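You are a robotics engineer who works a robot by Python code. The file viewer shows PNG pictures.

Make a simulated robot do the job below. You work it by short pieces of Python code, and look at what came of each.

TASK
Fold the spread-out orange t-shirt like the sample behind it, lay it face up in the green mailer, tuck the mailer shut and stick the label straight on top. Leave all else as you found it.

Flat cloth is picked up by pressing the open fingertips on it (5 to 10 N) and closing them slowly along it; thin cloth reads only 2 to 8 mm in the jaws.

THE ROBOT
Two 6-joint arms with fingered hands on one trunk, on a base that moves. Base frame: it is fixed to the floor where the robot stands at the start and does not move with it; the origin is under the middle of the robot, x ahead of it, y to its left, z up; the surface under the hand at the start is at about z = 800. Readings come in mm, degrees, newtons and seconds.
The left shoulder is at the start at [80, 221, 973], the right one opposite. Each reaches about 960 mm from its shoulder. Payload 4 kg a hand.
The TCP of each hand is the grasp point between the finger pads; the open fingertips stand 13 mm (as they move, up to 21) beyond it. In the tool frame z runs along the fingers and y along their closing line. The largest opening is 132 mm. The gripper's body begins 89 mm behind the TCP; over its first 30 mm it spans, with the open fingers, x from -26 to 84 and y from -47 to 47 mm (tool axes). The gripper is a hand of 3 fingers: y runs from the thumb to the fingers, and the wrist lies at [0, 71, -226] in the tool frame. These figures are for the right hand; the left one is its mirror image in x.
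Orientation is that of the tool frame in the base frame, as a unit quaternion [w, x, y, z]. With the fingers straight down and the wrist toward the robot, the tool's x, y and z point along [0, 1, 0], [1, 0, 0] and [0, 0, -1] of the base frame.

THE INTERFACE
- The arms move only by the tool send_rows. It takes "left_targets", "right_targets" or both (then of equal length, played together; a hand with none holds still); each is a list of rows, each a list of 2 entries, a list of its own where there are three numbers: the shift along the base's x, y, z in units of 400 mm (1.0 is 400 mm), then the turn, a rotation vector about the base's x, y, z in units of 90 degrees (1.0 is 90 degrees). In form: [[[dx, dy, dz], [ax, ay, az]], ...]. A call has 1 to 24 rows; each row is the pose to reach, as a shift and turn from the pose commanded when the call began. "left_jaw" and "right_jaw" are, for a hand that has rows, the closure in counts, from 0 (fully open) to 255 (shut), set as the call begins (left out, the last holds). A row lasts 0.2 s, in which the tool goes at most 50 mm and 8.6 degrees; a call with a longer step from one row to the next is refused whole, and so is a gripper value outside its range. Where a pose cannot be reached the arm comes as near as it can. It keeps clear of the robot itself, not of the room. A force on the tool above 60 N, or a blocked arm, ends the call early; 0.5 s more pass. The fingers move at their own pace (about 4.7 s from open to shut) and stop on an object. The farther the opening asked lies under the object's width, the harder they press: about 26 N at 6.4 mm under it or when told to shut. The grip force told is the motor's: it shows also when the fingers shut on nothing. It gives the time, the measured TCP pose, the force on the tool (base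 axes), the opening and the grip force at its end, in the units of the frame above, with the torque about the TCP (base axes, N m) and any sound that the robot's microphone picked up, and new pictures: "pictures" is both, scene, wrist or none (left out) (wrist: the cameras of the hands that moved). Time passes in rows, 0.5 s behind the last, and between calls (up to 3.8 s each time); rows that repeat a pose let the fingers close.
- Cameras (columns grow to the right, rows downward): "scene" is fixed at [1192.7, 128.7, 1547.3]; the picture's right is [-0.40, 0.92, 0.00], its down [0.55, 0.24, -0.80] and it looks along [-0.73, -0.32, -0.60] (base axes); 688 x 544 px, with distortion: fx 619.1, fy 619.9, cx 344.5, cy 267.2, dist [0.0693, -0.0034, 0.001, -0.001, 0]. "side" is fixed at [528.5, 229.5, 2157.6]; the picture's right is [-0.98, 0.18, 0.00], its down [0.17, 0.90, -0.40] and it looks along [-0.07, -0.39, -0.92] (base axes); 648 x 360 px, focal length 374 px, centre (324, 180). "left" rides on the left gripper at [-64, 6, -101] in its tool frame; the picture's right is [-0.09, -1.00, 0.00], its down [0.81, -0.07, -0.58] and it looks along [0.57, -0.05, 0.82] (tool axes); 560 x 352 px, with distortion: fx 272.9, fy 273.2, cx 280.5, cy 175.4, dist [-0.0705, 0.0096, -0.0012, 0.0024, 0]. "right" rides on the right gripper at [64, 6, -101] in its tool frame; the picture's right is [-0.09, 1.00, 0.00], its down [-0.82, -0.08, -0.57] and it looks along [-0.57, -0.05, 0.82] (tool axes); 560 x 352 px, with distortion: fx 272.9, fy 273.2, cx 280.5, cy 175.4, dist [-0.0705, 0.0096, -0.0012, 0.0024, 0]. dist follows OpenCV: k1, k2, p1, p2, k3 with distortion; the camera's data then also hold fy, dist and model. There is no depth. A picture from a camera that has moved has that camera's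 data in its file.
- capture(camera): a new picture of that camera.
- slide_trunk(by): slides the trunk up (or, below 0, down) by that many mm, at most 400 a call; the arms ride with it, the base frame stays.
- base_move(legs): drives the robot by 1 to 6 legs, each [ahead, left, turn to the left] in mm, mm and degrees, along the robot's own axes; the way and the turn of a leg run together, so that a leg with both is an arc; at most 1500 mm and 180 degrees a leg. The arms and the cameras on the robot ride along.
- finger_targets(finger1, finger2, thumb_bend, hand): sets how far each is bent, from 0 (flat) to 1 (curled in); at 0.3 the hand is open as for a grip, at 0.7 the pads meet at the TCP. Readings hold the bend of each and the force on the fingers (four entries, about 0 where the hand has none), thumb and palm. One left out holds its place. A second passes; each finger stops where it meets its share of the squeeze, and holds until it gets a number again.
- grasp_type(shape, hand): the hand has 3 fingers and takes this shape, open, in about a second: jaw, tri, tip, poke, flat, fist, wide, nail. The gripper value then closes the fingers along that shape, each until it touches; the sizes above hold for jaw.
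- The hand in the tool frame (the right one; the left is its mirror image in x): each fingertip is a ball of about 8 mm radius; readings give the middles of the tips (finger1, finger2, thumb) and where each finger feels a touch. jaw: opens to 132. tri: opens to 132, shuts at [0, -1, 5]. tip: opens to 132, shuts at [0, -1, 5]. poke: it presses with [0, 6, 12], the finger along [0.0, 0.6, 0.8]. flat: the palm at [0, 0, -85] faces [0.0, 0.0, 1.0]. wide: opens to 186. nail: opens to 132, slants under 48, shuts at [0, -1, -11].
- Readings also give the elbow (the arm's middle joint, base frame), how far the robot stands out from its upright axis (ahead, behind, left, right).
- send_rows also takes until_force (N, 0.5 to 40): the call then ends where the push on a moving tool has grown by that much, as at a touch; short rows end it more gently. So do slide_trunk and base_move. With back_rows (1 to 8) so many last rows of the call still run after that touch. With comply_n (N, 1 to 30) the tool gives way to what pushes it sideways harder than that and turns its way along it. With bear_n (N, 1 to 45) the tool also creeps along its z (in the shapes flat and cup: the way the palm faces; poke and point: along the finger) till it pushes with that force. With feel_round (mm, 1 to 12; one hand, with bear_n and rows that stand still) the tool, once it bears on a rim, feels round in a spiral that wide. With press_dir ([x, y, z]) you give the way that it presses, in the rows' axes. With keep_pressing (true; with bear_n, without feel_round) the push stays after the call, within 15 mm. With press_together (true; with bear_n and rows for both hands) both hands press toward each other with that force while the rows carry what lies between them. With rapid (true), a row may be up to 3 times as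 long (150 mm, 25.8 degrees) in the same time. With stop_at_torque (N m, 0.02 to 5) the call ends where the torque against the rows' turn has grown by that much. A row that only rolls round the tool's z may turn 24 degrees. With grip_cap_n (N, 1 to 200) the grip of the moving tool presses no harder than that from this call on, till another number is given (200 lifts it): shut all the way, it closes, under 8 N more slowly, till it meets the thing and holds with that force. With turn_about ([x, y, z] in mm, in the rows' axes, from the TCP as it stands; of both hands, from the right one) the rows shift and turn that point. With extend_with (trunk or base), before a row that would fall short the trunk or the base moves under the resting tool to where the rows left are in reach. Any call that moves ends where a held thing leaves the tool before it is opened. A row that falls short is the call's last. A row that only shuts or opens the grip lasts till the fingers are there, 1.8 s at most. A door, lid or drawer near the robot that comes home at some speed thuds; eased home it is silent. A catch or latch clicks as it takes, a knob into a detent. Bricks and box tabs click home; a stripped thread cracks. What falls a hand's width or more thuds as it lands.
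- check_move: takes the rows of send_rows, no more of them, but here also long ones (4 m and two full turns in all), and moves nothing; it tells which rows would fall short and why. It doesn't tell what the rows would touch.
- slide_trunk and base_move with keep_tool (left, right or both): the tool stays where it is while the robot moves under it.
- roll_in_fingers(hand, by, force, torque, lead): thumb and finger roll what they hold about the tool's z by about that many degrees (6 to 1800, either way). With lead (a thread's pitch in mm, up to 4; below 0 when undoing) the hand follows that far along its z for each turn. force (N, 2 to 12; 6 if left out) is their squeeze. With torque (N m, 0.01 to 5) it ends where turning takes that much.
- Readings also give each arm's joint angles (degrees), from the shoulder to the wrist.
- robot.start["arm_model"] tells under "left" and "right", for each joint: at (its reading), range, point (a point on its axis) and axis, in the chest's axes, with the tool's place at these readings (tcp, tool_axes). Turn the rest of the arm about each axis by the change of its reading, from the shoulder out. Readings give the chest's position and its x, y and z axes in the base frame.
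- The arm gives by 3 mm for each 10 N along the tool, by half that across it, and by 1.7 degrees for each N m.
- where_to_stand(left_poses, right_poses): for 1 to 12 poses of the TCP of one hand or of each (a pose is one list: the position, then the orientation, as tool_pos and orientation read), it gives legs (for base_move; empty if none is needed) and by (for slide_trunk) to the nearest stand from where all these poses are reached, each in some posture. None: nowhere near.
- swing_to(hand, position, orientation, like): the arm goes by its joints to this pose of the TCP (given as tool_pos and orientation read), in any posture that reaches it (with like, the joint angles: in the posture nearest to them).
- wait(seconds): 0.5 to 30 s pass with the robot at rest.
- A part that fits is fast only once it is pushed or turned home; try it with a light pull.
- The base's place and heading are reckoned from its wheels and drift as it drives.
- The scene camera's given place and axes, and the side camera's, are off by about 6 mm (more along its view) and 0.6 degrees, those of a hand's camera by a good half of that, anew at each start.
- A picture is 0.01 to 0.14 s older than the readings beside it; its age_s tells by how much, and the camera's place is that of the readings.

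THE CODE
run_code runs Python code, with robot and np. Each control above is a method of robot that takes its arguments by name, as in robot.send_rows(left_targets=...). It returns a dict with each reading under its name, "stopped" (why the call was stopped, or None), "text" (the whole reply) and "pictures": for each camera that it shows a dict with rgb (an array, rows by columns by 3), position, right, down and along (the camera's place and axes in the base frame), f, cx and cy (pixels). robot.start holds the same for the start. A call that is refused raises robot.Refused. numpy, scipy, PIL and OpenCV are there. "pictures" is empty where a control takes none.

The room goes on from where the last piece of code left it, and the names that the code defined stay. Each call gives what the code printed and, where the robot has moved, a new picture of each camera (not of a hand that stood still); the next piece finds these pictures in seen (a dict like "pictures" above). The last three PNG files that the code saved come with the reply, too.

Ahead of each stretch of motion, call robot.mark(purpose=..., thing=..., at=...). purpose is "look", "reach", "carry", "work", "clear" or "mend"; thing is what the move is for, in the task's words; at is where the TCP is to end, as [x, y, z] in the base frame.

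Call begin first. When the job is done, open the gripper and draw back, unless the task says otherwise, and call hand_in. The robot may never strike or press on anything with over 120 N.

Request:
begin()

```text
The code runs in /workdir/runs/start0.
clock: 0.0
left_tool_pos: [727.2, 220.6, 428.2]
left_orientation: [0.175, 0.685, 0.685, 0.175]
left_force: [0.0, 0.0, 0.0]
left_torque: [0.0, 0.0, 0.0]
left_finger_gap: 132.0
left_grasp_force: 0.1
left_shape: jaw
left_bend: [0.3, 0.3, 0.3]
left_finger forces: [0.1, 0.1, 0.1, 0.0, 0.1, 0.0]
left_fingertips: [[-11.9, 73.7, 4.3], [11.5, 74.7, 4.1], [0.5, -74.2, 3.9]]
left_joint angles: [0.0, 37.3, 0.0, 52.5, 0.0, -101.1, 0.0]
left_elbow: [337.0, 221.0, 698.0]
right_tool_pos: [259.4, -219.6, 1030.0]
right_orientation: [0.0, 0.706, 0.708, 0.0]
right_force: [0.0, 0.0, 0.0]
right_torque: [0.0, 0.0, 0.0]
right_finger_gap: 132.0
right_grasp_force: 0.0
right_shape: jaw
right_bend: [0.3, 0.3, 0.3]
right_finger forces: [0.0, 0.0, 0.0, 0.0, 0.0, 0.0]
right_fingertips: [[11.7, 74.7, 5.0], [-12.1, 74.5, 4.7], [0.0, -74.8, 4.4]]
right_joint angles: [-0.3, 78.3, 0.0, 130.1, -0.2, 111.9, 0.0]
right_elbow: [455.0, -219.0, 934.0]
trunk travel left (down, up): [-225.0, 615.0]
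robot x, y, heading: [1.5, 0.4, -0.2]
stands out: [810.0, 290.0, 290.0, 290.0]
chest position: [3.2, -0.0, 976.7]
chest axes: [[1.0, 0.0, -0.0033], [0.0, 1.0, 0.0], [0.0033, 0.0, 1.0]]
at 0 s; pictures: scene, right, left, side
```

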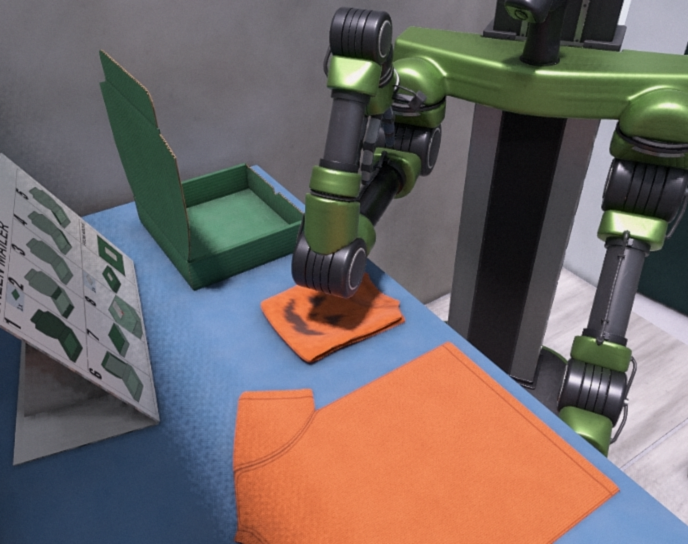

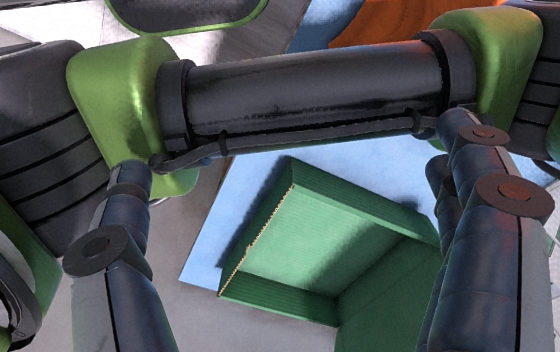

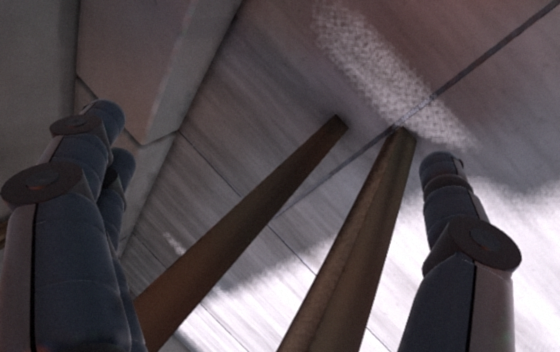

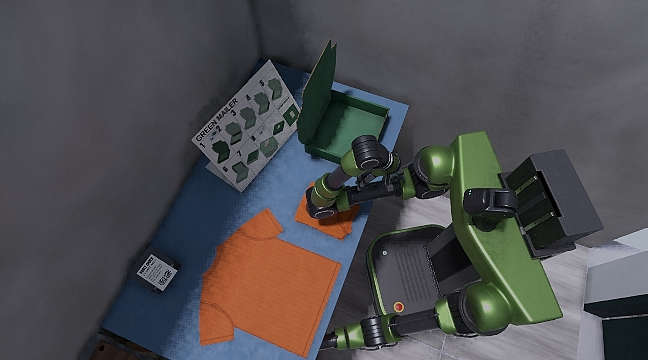

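```python
import numpy as np, cv2, json, os
from PIL import Image
print(robot.start.keys())
for k,v in robot.start.items():
    if k not in('pictures','text'): print(k, v)
for k,p in robot.start['pictures'].items():
    print(k,{a:(b if a!='rgb' else b.shape) for a,b in p.items()})
def save(img,name,scale=2,box=None):
    im=Image.fromarray(img)
    if box: im=im.crop(box)
    im=im.resize((int(im.width*scale),int(im.height*scale)),Image.LANCZOS); im.save(name)
P=robot.start['pictures']
save(P['side']['rgb'],'a.png',3,(60,20,620,360))
save(P['scene']['rgb'],'b.png',2)
print([m for m in dir(robot) if not m.startswith('_')])
```

```text
dict_keys(['stopped', 'text', 'clock', 'left_tool_pos', 'left_orientation', 'left_force', 'left_torque', 'left_finger_gap', 'left_grasp_force', 'left_shape', 'left_bend', 'left_finger forces', 'left_fingertips', 'left_joint angles', 'left_elbow', 'right_tool_pos', 'right_orientation', 'right_force', 'right_torque', 'right_finger_gap', 'right_grasp_force', 'right_shape', 'right_bend', 'right_finger forces', 'right_fingertips', 'right_joint angles', 'right_elbow', 'trunk travel left (down, up)', 'robot x, y, heading', 'stands out', 'chest position', 'chest axes', 'pictures', 'arm_model'])
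stopped None
clock 0.0
left_tool_pos [727.2, 220.6, 428.2]
left_orientation [0.175, 0.685, 0.685, 0.175]
left_force [0.0, 0.0, 0.0]
left_torque [0.0, 0.0, 0.0]
left_finger_gap 132.0
left_grasp_force 0.1
left_shape jaw
left_bend [0.3, 0.3, 0.3]
left_finger forces [0.1, 0.1, 0.1, 0.0, 0.1, 0.0]
left_fingertips [[-11.9, 73.7, 4.3], [11.5, 74.7, 4.1], [0.5, -74.2, 3.9]]
left_joint angles [0.0, 37.3, 0.0, 52.5, 0.0, -101.1, 0.0]
left_elbow [337.0, 221.0, 698.0]
right_tool_pos [259.4, -219.6, 1030.0]
right_orientation [0.0, 0.706, 0.708, 0.0]
right_force [0.0, 0.0, 0.0]
right_torque [0.0, 0.0, 0.0]
right_finger_gap 132.0
right_grasp_force 0.0
right_shape jaw
right_bend [0.3, 0.3, 0.3]
right_finger forces [0.0, 0.0, 0.0, 0.0, 0.0, 0.0]
right_fingertips [[11.7, 74.7, 5.0], [-12.1, 74.5, 4.7], [0.0, -74.8, 4.4]]
right_joint angles [-0.3, 78.3, 0.0, 130.1, -0.2, 111.9, 0.0]
right_elbow [455.0, -219.0, 934.0]
trunk travel left (down, up) [-225.0, 615.0]
robot x, y, heading [1.5, 0.4, -0.2]
stands out [810.0, 290.0, 290.0, 290.0]
chest position [3.2, -0.0, 976.7]
chest axes [[1.0, 0.0, -0.0033], [0.0, 1.0, 0.0], [0.0033, 0.0, 1.0]]
arm_model {'left': {'at': [-0.02, 37.29, 0.0, 52.54, -0.01, -101.08, -0.01], 'range': [[-107.0, 107.0], [-66.0, 124.0], [0.0, 0.0], [2.0, 147.0], [-164.0, 164.0], [-115.0, 115.0], [-172.0, 172.0]], 'point': [[76.4, 220.8, 100.0], [76.8, 220.8, -3.6], [145.2, 220.8, -92.9], [335.1, 220.7, -278.1], [444.5, 220.7, -316.0], [677.1, 220.6, -315.9], [663.7, 220.6, -384.6]], 'axis': [[-0.0033, 0.0, 1.0], [-0.0004, -1.0, 0.0], [0.0, 0.0, 0.0], [-0.0004, -1.0, 0.0], [-1.0, 0.0004, -0.0003], [-0.0004, -1.0, -0.0001], [0.1918, -0.0002, 0.9814]], 'slides': [False, False, False, False, False, False, False], 'tcp': [724.4, 220.6, -547.6], 'tool_axes': [[0.0006, 1.0, 0.0001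], [0.8751, -0.0005, 0.4839], [0.4839, -0.0002, -0.8751]]}, 'right': {'at': [-0.27, 78.29, 0.0, 130.07, -0.15, 111.87, 0.04], 'range': [[-107.0, 107.0], [-66.0, 124.0], [0.0, 0.0], [2.0, 147.0], [-164.0, 164.0], [-115.0, 115.0], [-172.0, 172.0]], 'point': [[76.4, -220.8, 100.0], [76.8, -220.8, -3.6], [187.0, -220.3, -26.1], [451.8, -219.1, -41.3], [432.8, -219.1, 73.0], [321.6, -219.7, 277.3], [277.1, -219.7, 223.3]], 'axis': [[0.0033, 0.0, -1.0], [0.0047, -1.0, 0.0], [0.0, 0.0, 0.0], [0.0047, -1.0, 0.0], [-0.478, -0.0022, 0.8784], [0.0024, -1.0, -0.0012], [-0.6371, -0.0006, -0.7708]], 'slides': [False, False, False, False, False, False, False], 'tcp': [252.6, -219.6, 51.1], 'tool_axes': [[-0.0019, 1.0, 0.0008], [1.0, 0.0019, 0.0074], [0.0074, 0.0008, -1.0]]}}
scene {'position': array([1192.7,  128.7, 1547.3]), 'right': array([-0.3969,  0.9179,  0.    ]), 'down': array([ 0.553 ,  0.2391, -0.7981]), 'along': array([-0.7326, -0.3167, -0.6025]), 'f': 619.1, 'cx': 344.5, 'cy': 267.2, 'fy': 619.9, 'dist': array([ 0.0693, -0.0034,  0.001 , -0.001 ,  0.    ]), 'model': 'radial', 'age_s': 0.09, 'rgb': (544, 688, 3)}
right {'position': array([ 264.5, -155.6, 1130. ]), 'right': array([ 9.957e-01, -9.300e-02,  4.000e-04]), 'down': array([-0.0763, -0.8143,  0.5754]), 'along': array([-0.0531, -0.5729, -0.8179]), 'f': 272.9, 'cx': 280.5, 'cy': 175.4, 'fy': 273.2, 'dist': array([-0.0705,  0.0096, -0.0012,  0.0024,  0.    ]), 'model': 'radial', 'age_s': 0.094, 'rgb': (352, 560, 3)}
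left {'position': array([684.3, 157.2, 519.8]), 'right': array([-0.8749, -0.0906, -0.4757]), 'down': array([-0.3391,  0.816 ,  0.4682]), 'along': array([ 0.3458,  0.5709, -0.7447]), 'f': 272.9, 'cx': 280.5, 'cy': 175.4, 'fy': 273.2, 'dist': array([-0.0705,  0.0096, -0.0012,  0.0024,  0.    ]), 'model': 'radial', 'age_s': 0.081, 'rgb': (352, 560, 3)}
side {'position': array([ 528.5,  229.5, 2157.6]), 'right': array([-0.983 ,  0.1836,  0.    ]), 'down': array([ 0.1683,  0.901 , -0.3999]), 'along': array([-0.0734, -0.3931, -0.9166]), 'f': 374.2, 'cx': 324.0, 'cy': 180.0, 'age_s': 0.095, 'rgb': (360, 648, 3)}
['Refused', 'start']
at 0 s; pictures: a.png, b.png
```

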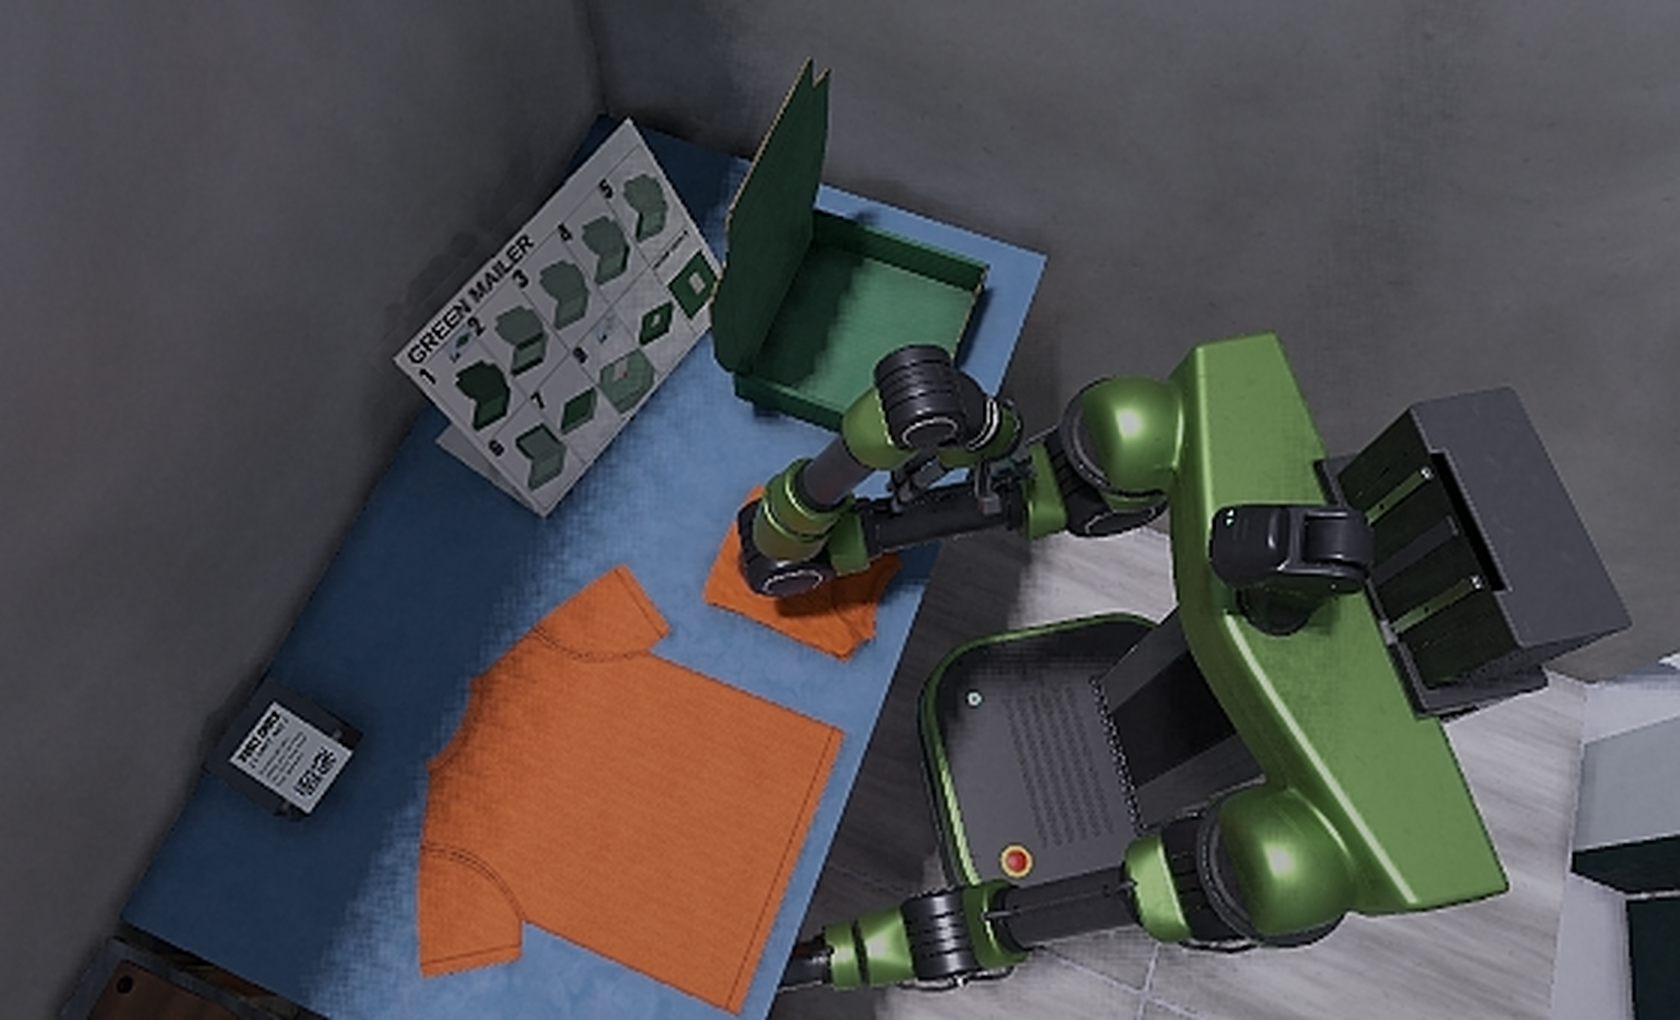

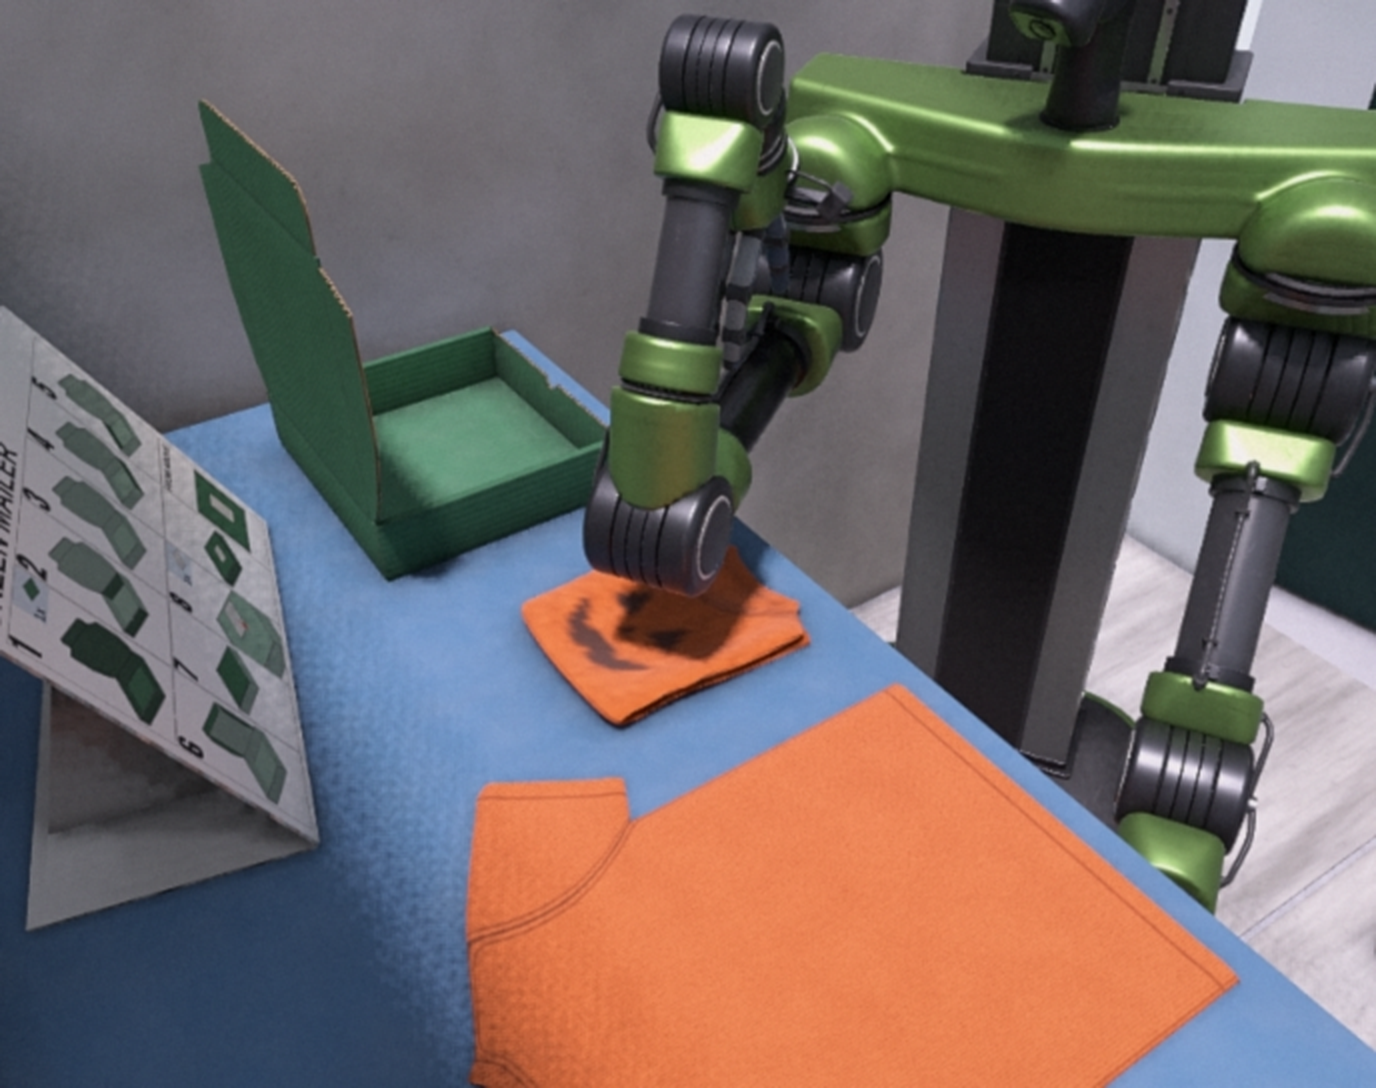

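```python
from scipy.spatial.transform import Rotation as R, Slerp
from PIL import ImageDraw
def camK(p):
    K=np.array([[p['f'],0,p['cx']],[0,p.get('fy',p['f']),p['cy']],[0,0,1.]])
    d=np.array(p.get('dist',np.zeros(5)),float)
    M=np.array([p['right'],p['down'],p['along']],float)
    return K,d,M,np.array(p['position'],float)
def proj(p,X):
    K,d,M,c=camK(p); X=np.asarray(X,float); sh=X.shape
    Y=(X.reshape(-1,3)-c)@M.T
    x=Y[:,0]/Y[:,2]; y=Y[:,1]/Y[:,2]; r2=x*x+y*y
    k=1+d[0]*r2+d[1]*r2**2+d[4]*r2**3
    xd=x*k+2*d[2]*x*y+d[3]*(r2+2*x*x); yd=y*k+d[2]*(r2+2*y*y)+2*d[3]*x*y
    uv=np.stack([K[0,0]*xd+K[0,2],K[1,1]*yd+K[1,2]],1)
    uv[(Y[:,2]<=1)|(r2>4)]=-1e4
    return uv.reshape(sh[:-1]+(2,))
def ray(p,uv):
    K,d,M,c=camK(p)
    xy=cv2.undistortPointsIter(np.array(uv,float).reshape(-1,1,2),K,d,None,None,(cv2.TERM_CRITERIA_COUNT|cv2.TERM_CRITERIA_EPS,50,1e-9)).reshape(-1,2)
    v=np.c_[xy,np.ones(len(xy))]@M
    return c,v/np.linalg.norm(v,axis=1,keepdims=True)
def onz(p,uv,z=800):
    c,v=ray(p,uv); t=(z-c[2])/v[:,2]
    o=c+v*t[:,None]
    return o[0] if np.ndim(uv)==1 else o
def tri(obs):
    A=np.zeros((3,3));b=np.zeros(3);L=[]
    for p,uv in obs:
        c,v=ray(p,uv);v=v[0];Q=np.eye(3)-np.outer(v,v);A+=Q;b+=Q@c;L.append((c,Q))
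    X=np.linalg.solve(A,b)
    return X,[round(float(np.linalg.norm(Q@(X-c))),1) for c,Q in L]
def crop(p,name,box,s=4,grid=20,gain=1.0):
    img=p['rgb'] if isinstance(p,dict) else p
    img=np.clip((img/255.)**(1/gain)*255,0,255).astype(np.uint8)
    im=Image.fromarray(img).crop(box); im=im.resize((int(im.width*s),int(im.height*s)),Image.BICUBIC)
    if grid:
        d=ImageDraw.Draw(im)
        for u in range((box[0]//grid+1)*grid,box[2],grid):
            x=(u-box[0]+.5)*s; d.line([x,0,x,8],fill=(255,255,0)); d.text((x+2,8),str(u),fill=(255,255,0))
            for v in range((box[1]//grid+1)*grid,box[3],grid):
                y=(v-box[1]+.5)*s; d.ellipse([x-1,y-1,x+1,y+1],fill=(255,255,0))
        for v in range((box[1]//grid+1)*grid,box[3],grid):
            y=(v-box[1]+.5)*s; d.line([0,y,8,y],fill=(255,255,0)); d.text((10,y-5),str(v),fill=(255,255,0))
    im.save(name)
S=P['side'];C=P['scene']
for nm,uv in dict(tabR=(408.5,105.5),tabBackR=(261,58),tabBackL=(100.5,325.5),tabF=(318.5,359),hemR=(341,264),hemL=(306,358)).items(): print(nm,onz(S,uv).round())
for nm,uv in dict(tabR=(257,165),tabF=(688,532),hemR=(448,342),hemL=(619.5,491),slv=(241,392),slv2=(312.5,389)).items(): print(nm,onz(C,uv).round())
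print(tri([(S,(341,264)),(C,(448,342))]),tri([(S,(306,358)),(C,(619.5,491))]),tri([(S,(408.5,105.5)),(C,(257,165))]))
crop(S,'a.png',(180,40,320,200),8,0,1.4)
crop(np.rot90(C['rgb'],-1).copy(),'b.png',(90,0,400,180),5,0,1.3)
crop(S,'c.png',(110,230,210,310),10,10,1.4)
```

```text
tabR [  -5. -632.  800.]
tabBackR [  593. -1010.   800.]
tabBackL [1262.   36.  800.]
tabF [555. 273. 800.]
hemR [420. -17. 800.]
hemL [595. 262. 800.]
tabR [ -24. -641.  800.]
tabF [618. 350. 800.]
hemR [409. -16. 800.]
hemL [593. 270. 800.]
slv [ 648. -284.  800.]
slv2 [ 598. -184.  800.]
(array([421.11467249, -14.01916768, 811.39764752]), [0.6, 0.6]) (array([595.18084681, 265.70175078, 803.80054579]), [3.7, 3.7]) (array([   1.23322228, -623.34563174,  815.4417395 ]), [1.2, 1.2])
at 0 s; pictures: a.png, b.png, c.png
```

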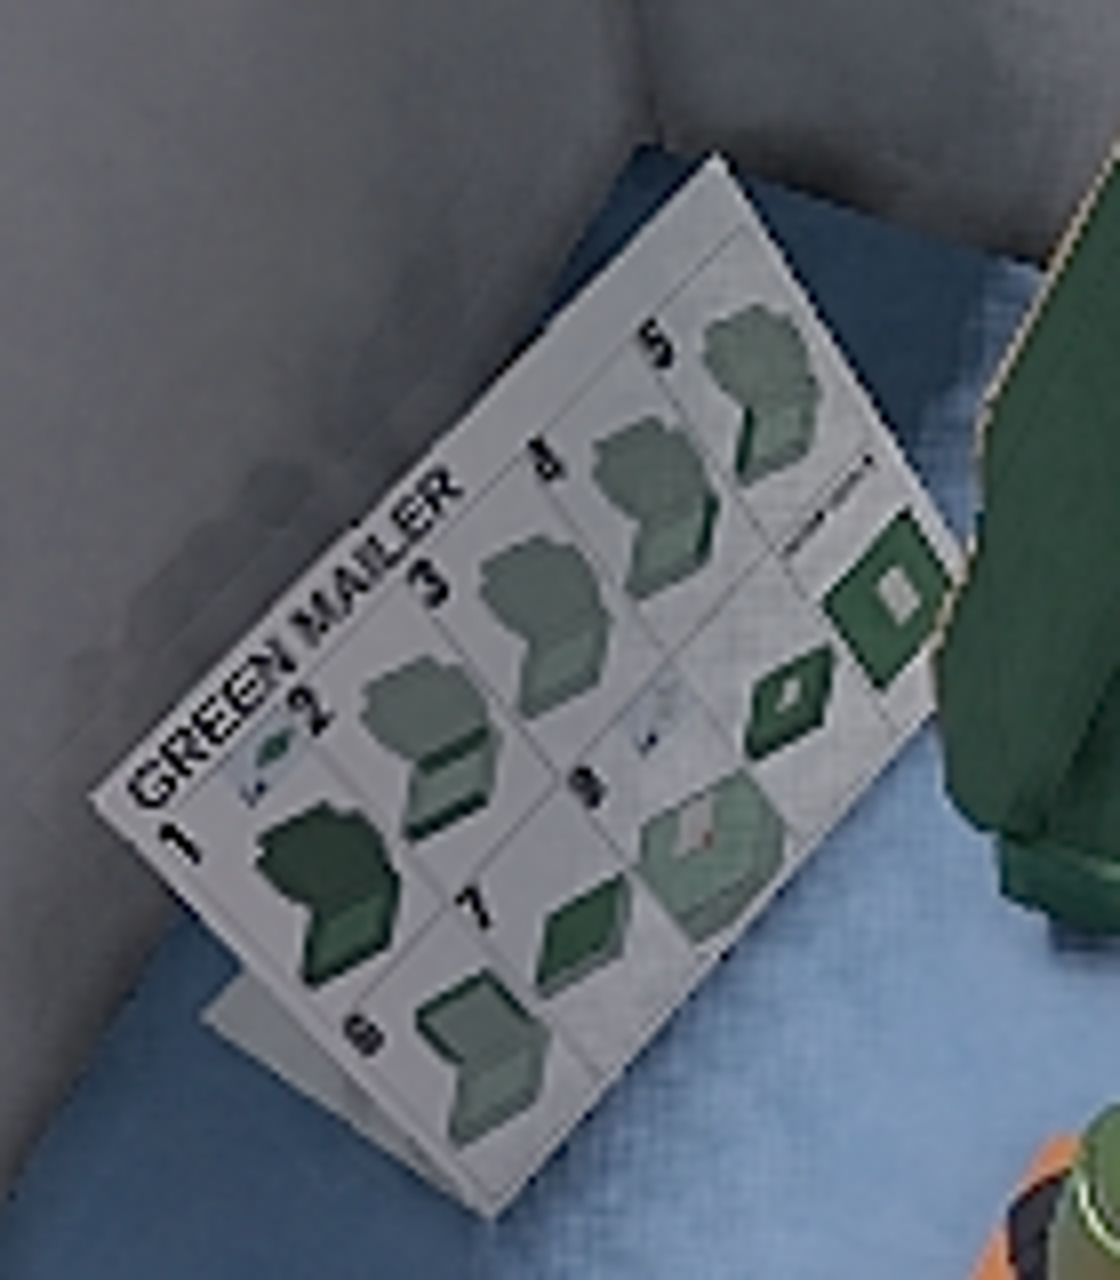

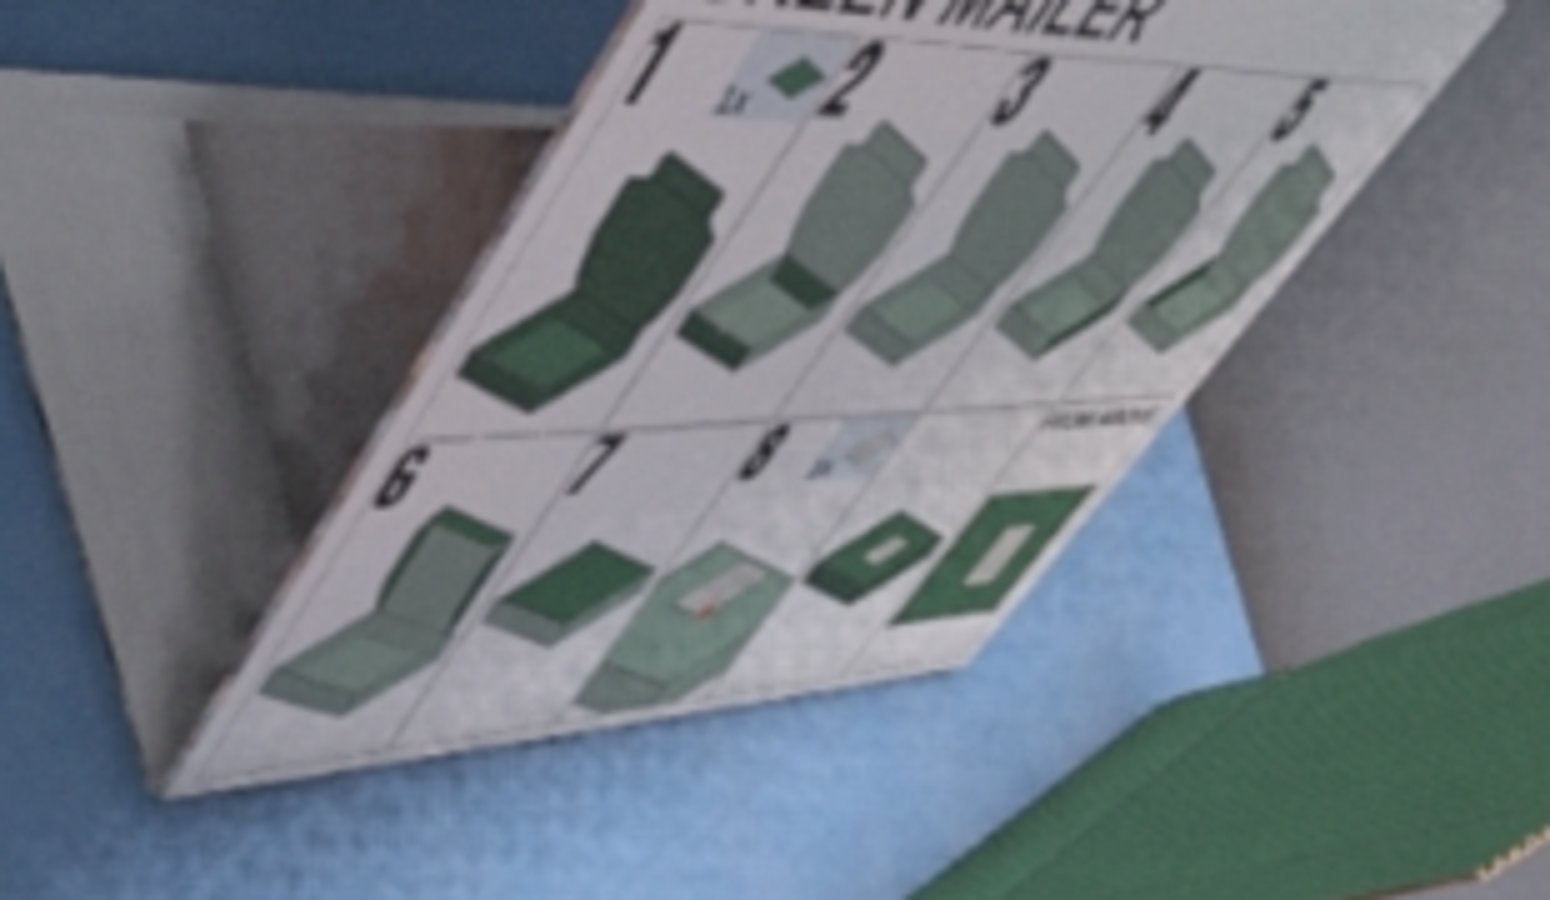

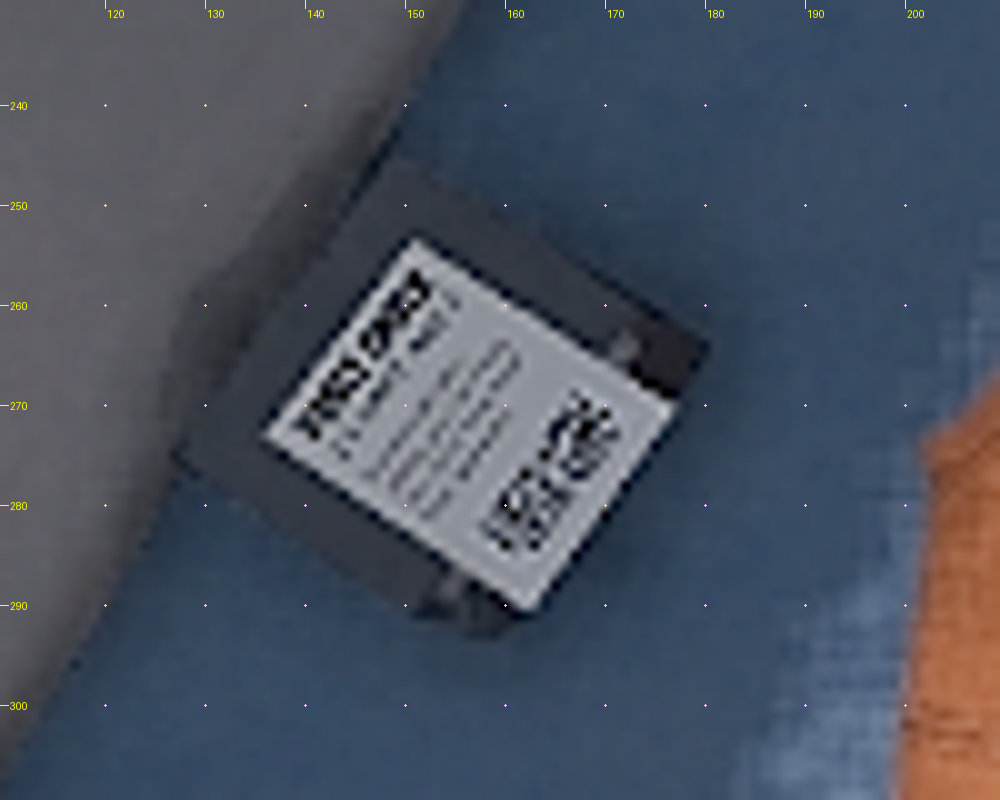

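```python
TH=np.radians(-32.0)
U=np.array([np.cos(TH),np.sin(TH),0]);V=np.array([-np.sin(TH),np.cos(TH),0]);Z=np.array([0,0,1.])
TM=np.array([U,V,Z]).T
def W(t): return np.asarray(t,float)@TM.T
def T(w): return np.asarray(w,float)@TM
def ortho(p,name,ur,vr,z=800,s=1.5,grid=50,gain=1.2,ret=False):
    us=np.arange(ur[1],ur[0],-1/s); vs=np.arange(vr[1],vr[0],-1/s)
    G=np.stack(np.broadcast_arrays(us[:,None],vs[None,:],z),-1).astype(float)
    uv=proj(p,W(G)).astype(np.float32)
    img=cv2.remap(p['rgb'],uv[...,0],uv[...,1],cv2.INTER_CUBIC)
    img=np.clip((img/255.)**(1/gain)*255,0,255).astype(np.uint8)
    im=Image.fromarray(img); d=ImageDraw.Draw(im)
    if grid:
        for u in range(int(np.ceil(ur[0]/grid))*grid,int(ur[1]),grid):
            y=(ur[1]-u)*s; d.text((2,y-5),str(u),fill=(255,255,0))
            for v in range(int(np.ceil(vr[0]/grid))*grid,int(vr[1]),grid):
                x=(vr[1]-v)*s; d.line([x-3,y,x+3,y],fill=(255,255,0)); d.line([x,y-3,x,y+3],fill=(255,255,0))
        for v in range(int(np.ceil(vr[0]/grid))*grid,int(vr[1]),grid):
            d.text(((vr[1]-v)*s-8,2),str(v),fill=(255,255,0))
    if name: im.save(name)
    if ret: return im
ortho(S,'a.png',(250,1150),(-650,800),805,1.1)
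ortho(C,'b.png',(250,1150),(-650,800),805,1.1)
print(T([0,0,0]),T([727,220,428]))
crop(C,'c.png',(240,250,420,380),8,20,1.2)
```

```text
[0. 0. 0.] [499.94872777 571.82188625 428.        ]
at 0 s; pictures: a.png, b.png, c.png
```

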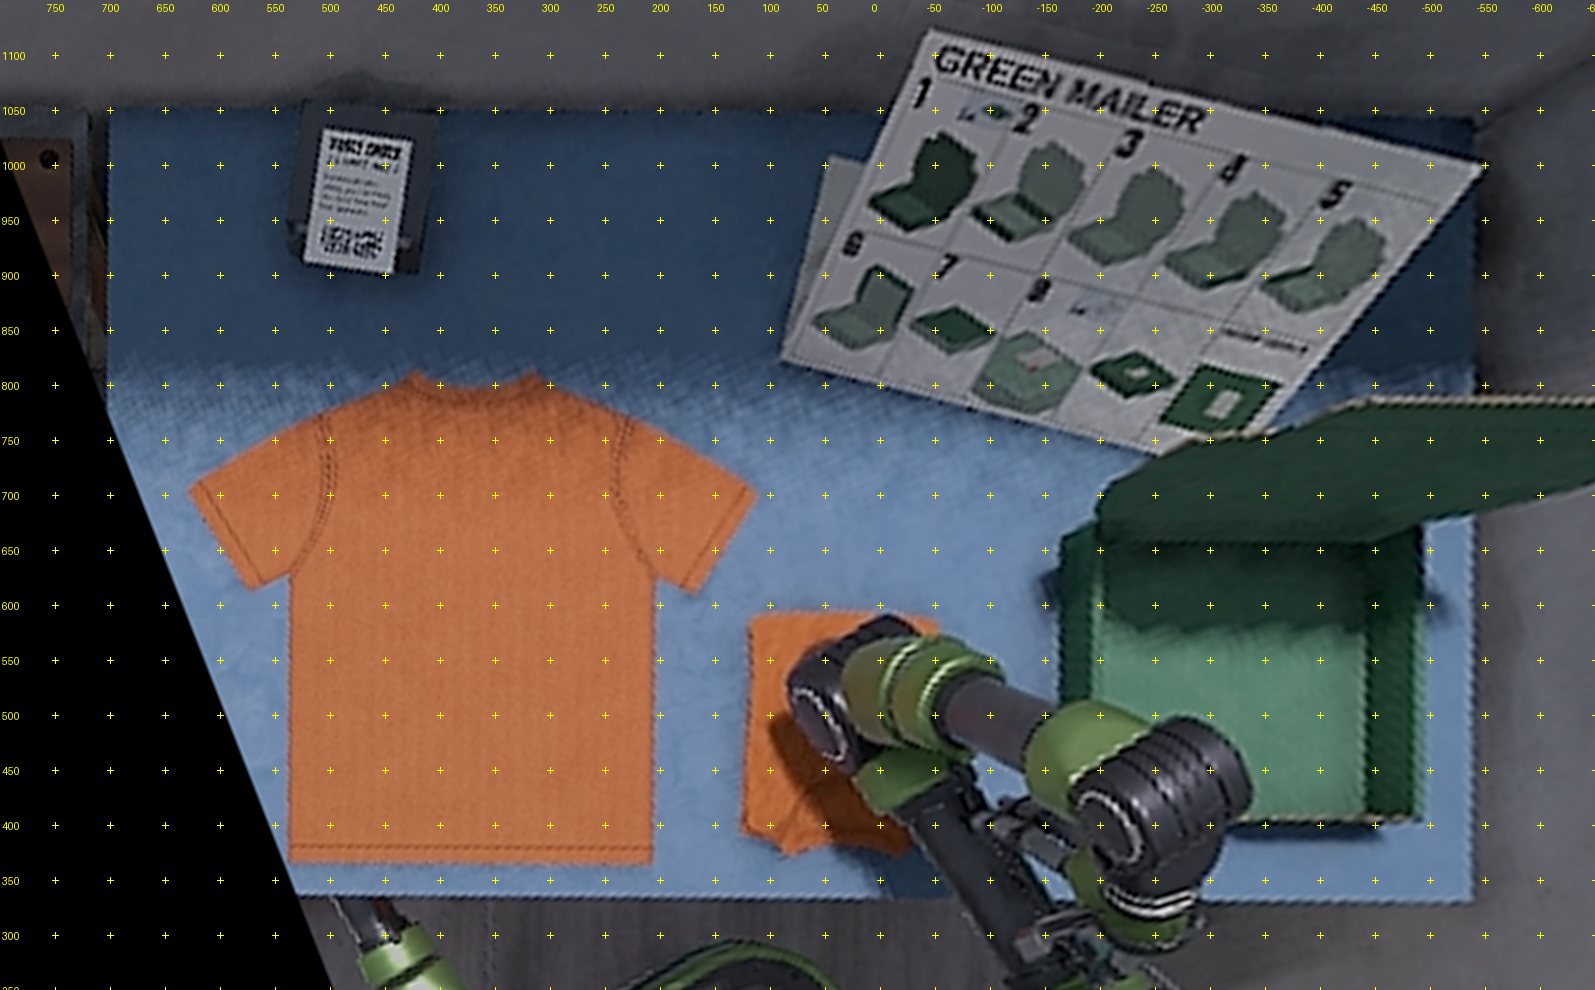

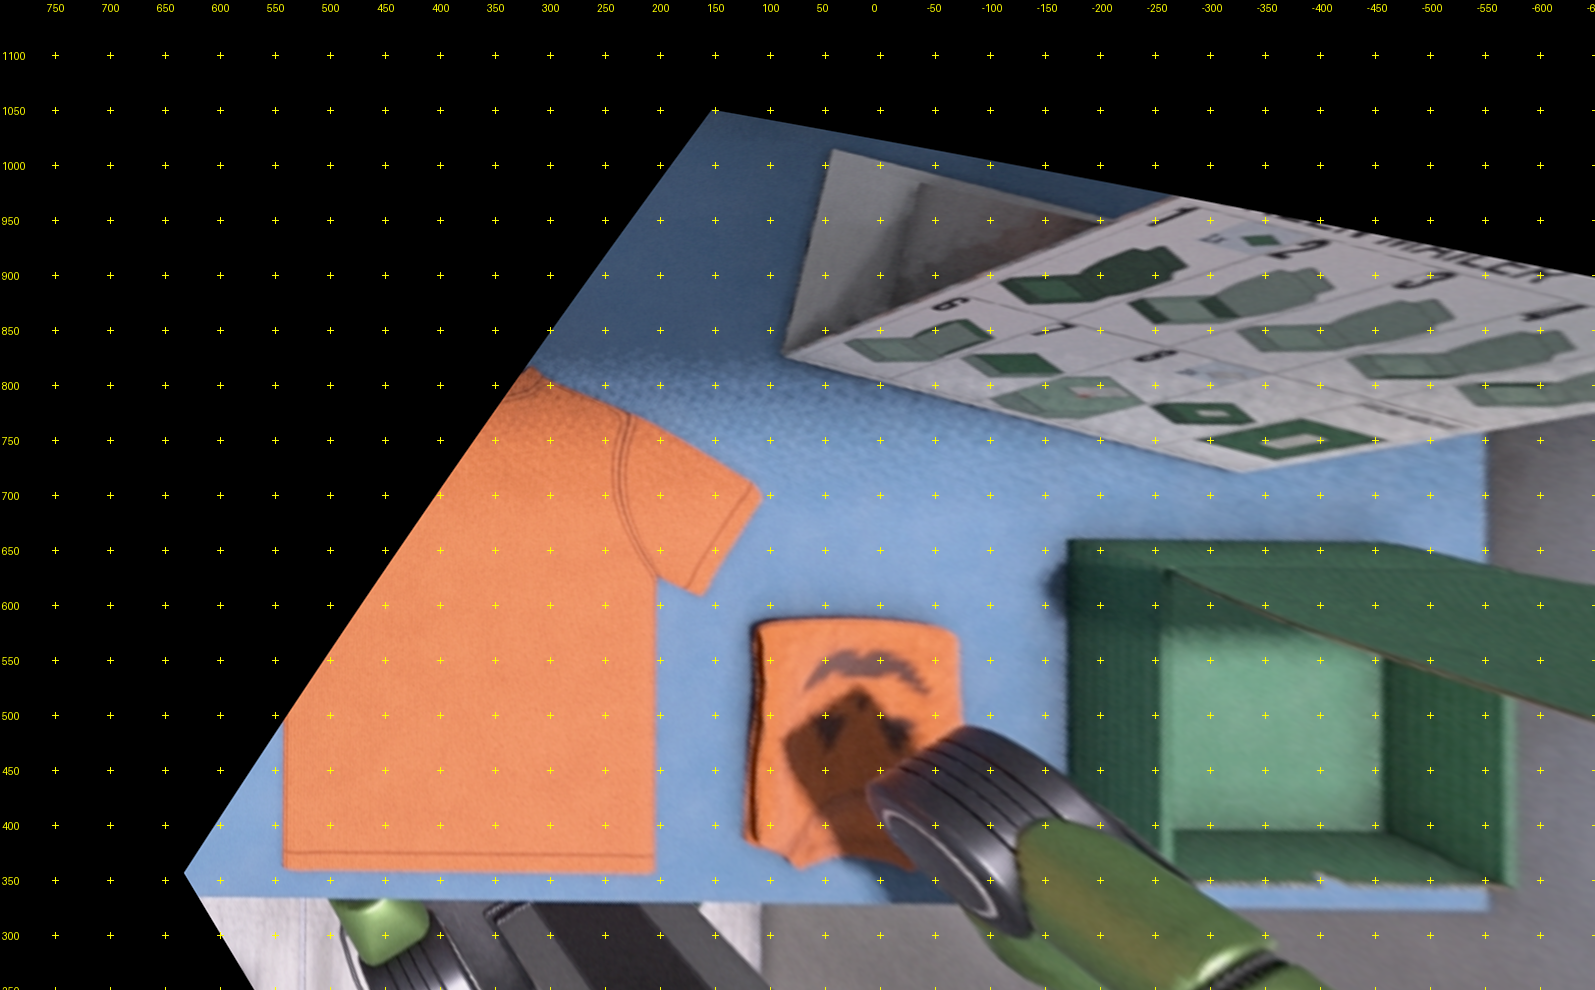

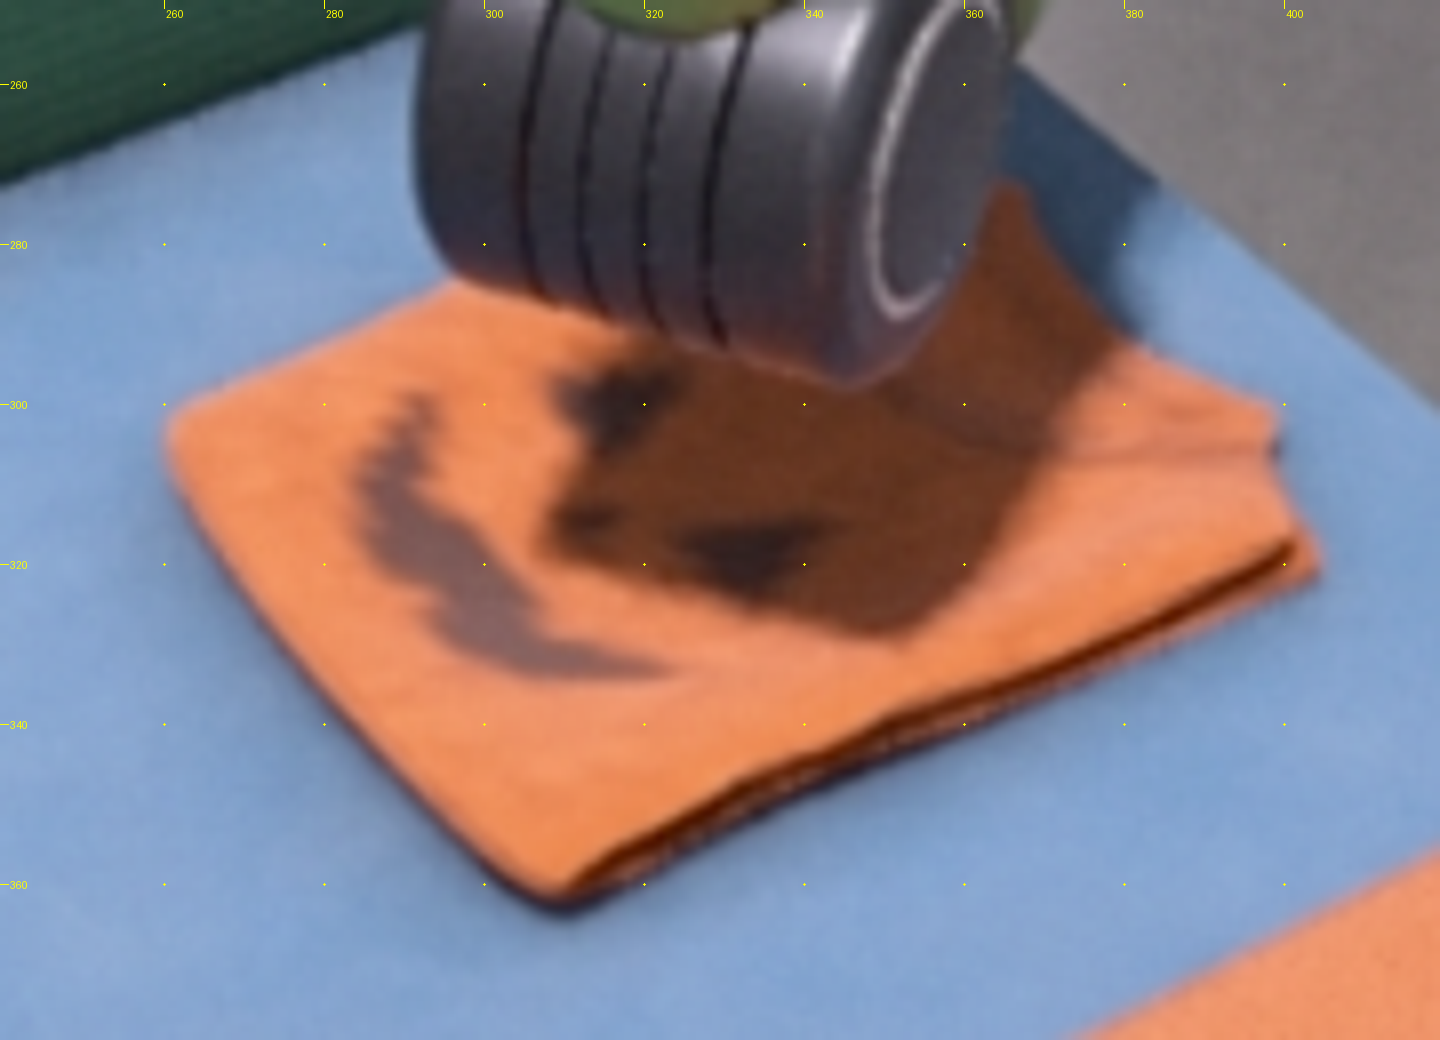

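```python
ortho(S,'a.png',(-1200,1200),(-1000,1000),0,0.55,100,1.6)
ortho(P['left'],'b.png',(0,1500),(0,1600),0,0.7,100,1.8)
crop(P['right'],'c.png',(160,130,460,352),5,20,1.1)
for uv in [(410,178),(432,183),(530,218),(648,222)]: print(T(onz(S,uv,0)).round())
for uv in [(425,303),(449,294),(565,270),(688,340)]: print(T(onz(C,uv,0)).round())
for uv in [(340,122),(402,133)]: print(T(onz(P['left'],uv,0)).round())
```

```text
[ 171. -612.    0.]
[  33. -630.    0.]
[-576. -622.    0.]
[-1239.  -855.     0.]
[-347. -582.    0.]
[-459. -570.    0.]
[-954. -418.    0.]
[-978.   93.    0.]
[486. 744.   0.]
[392. 669.   0.]
at 0 s; pictures: a.png, b.png, c.png
```

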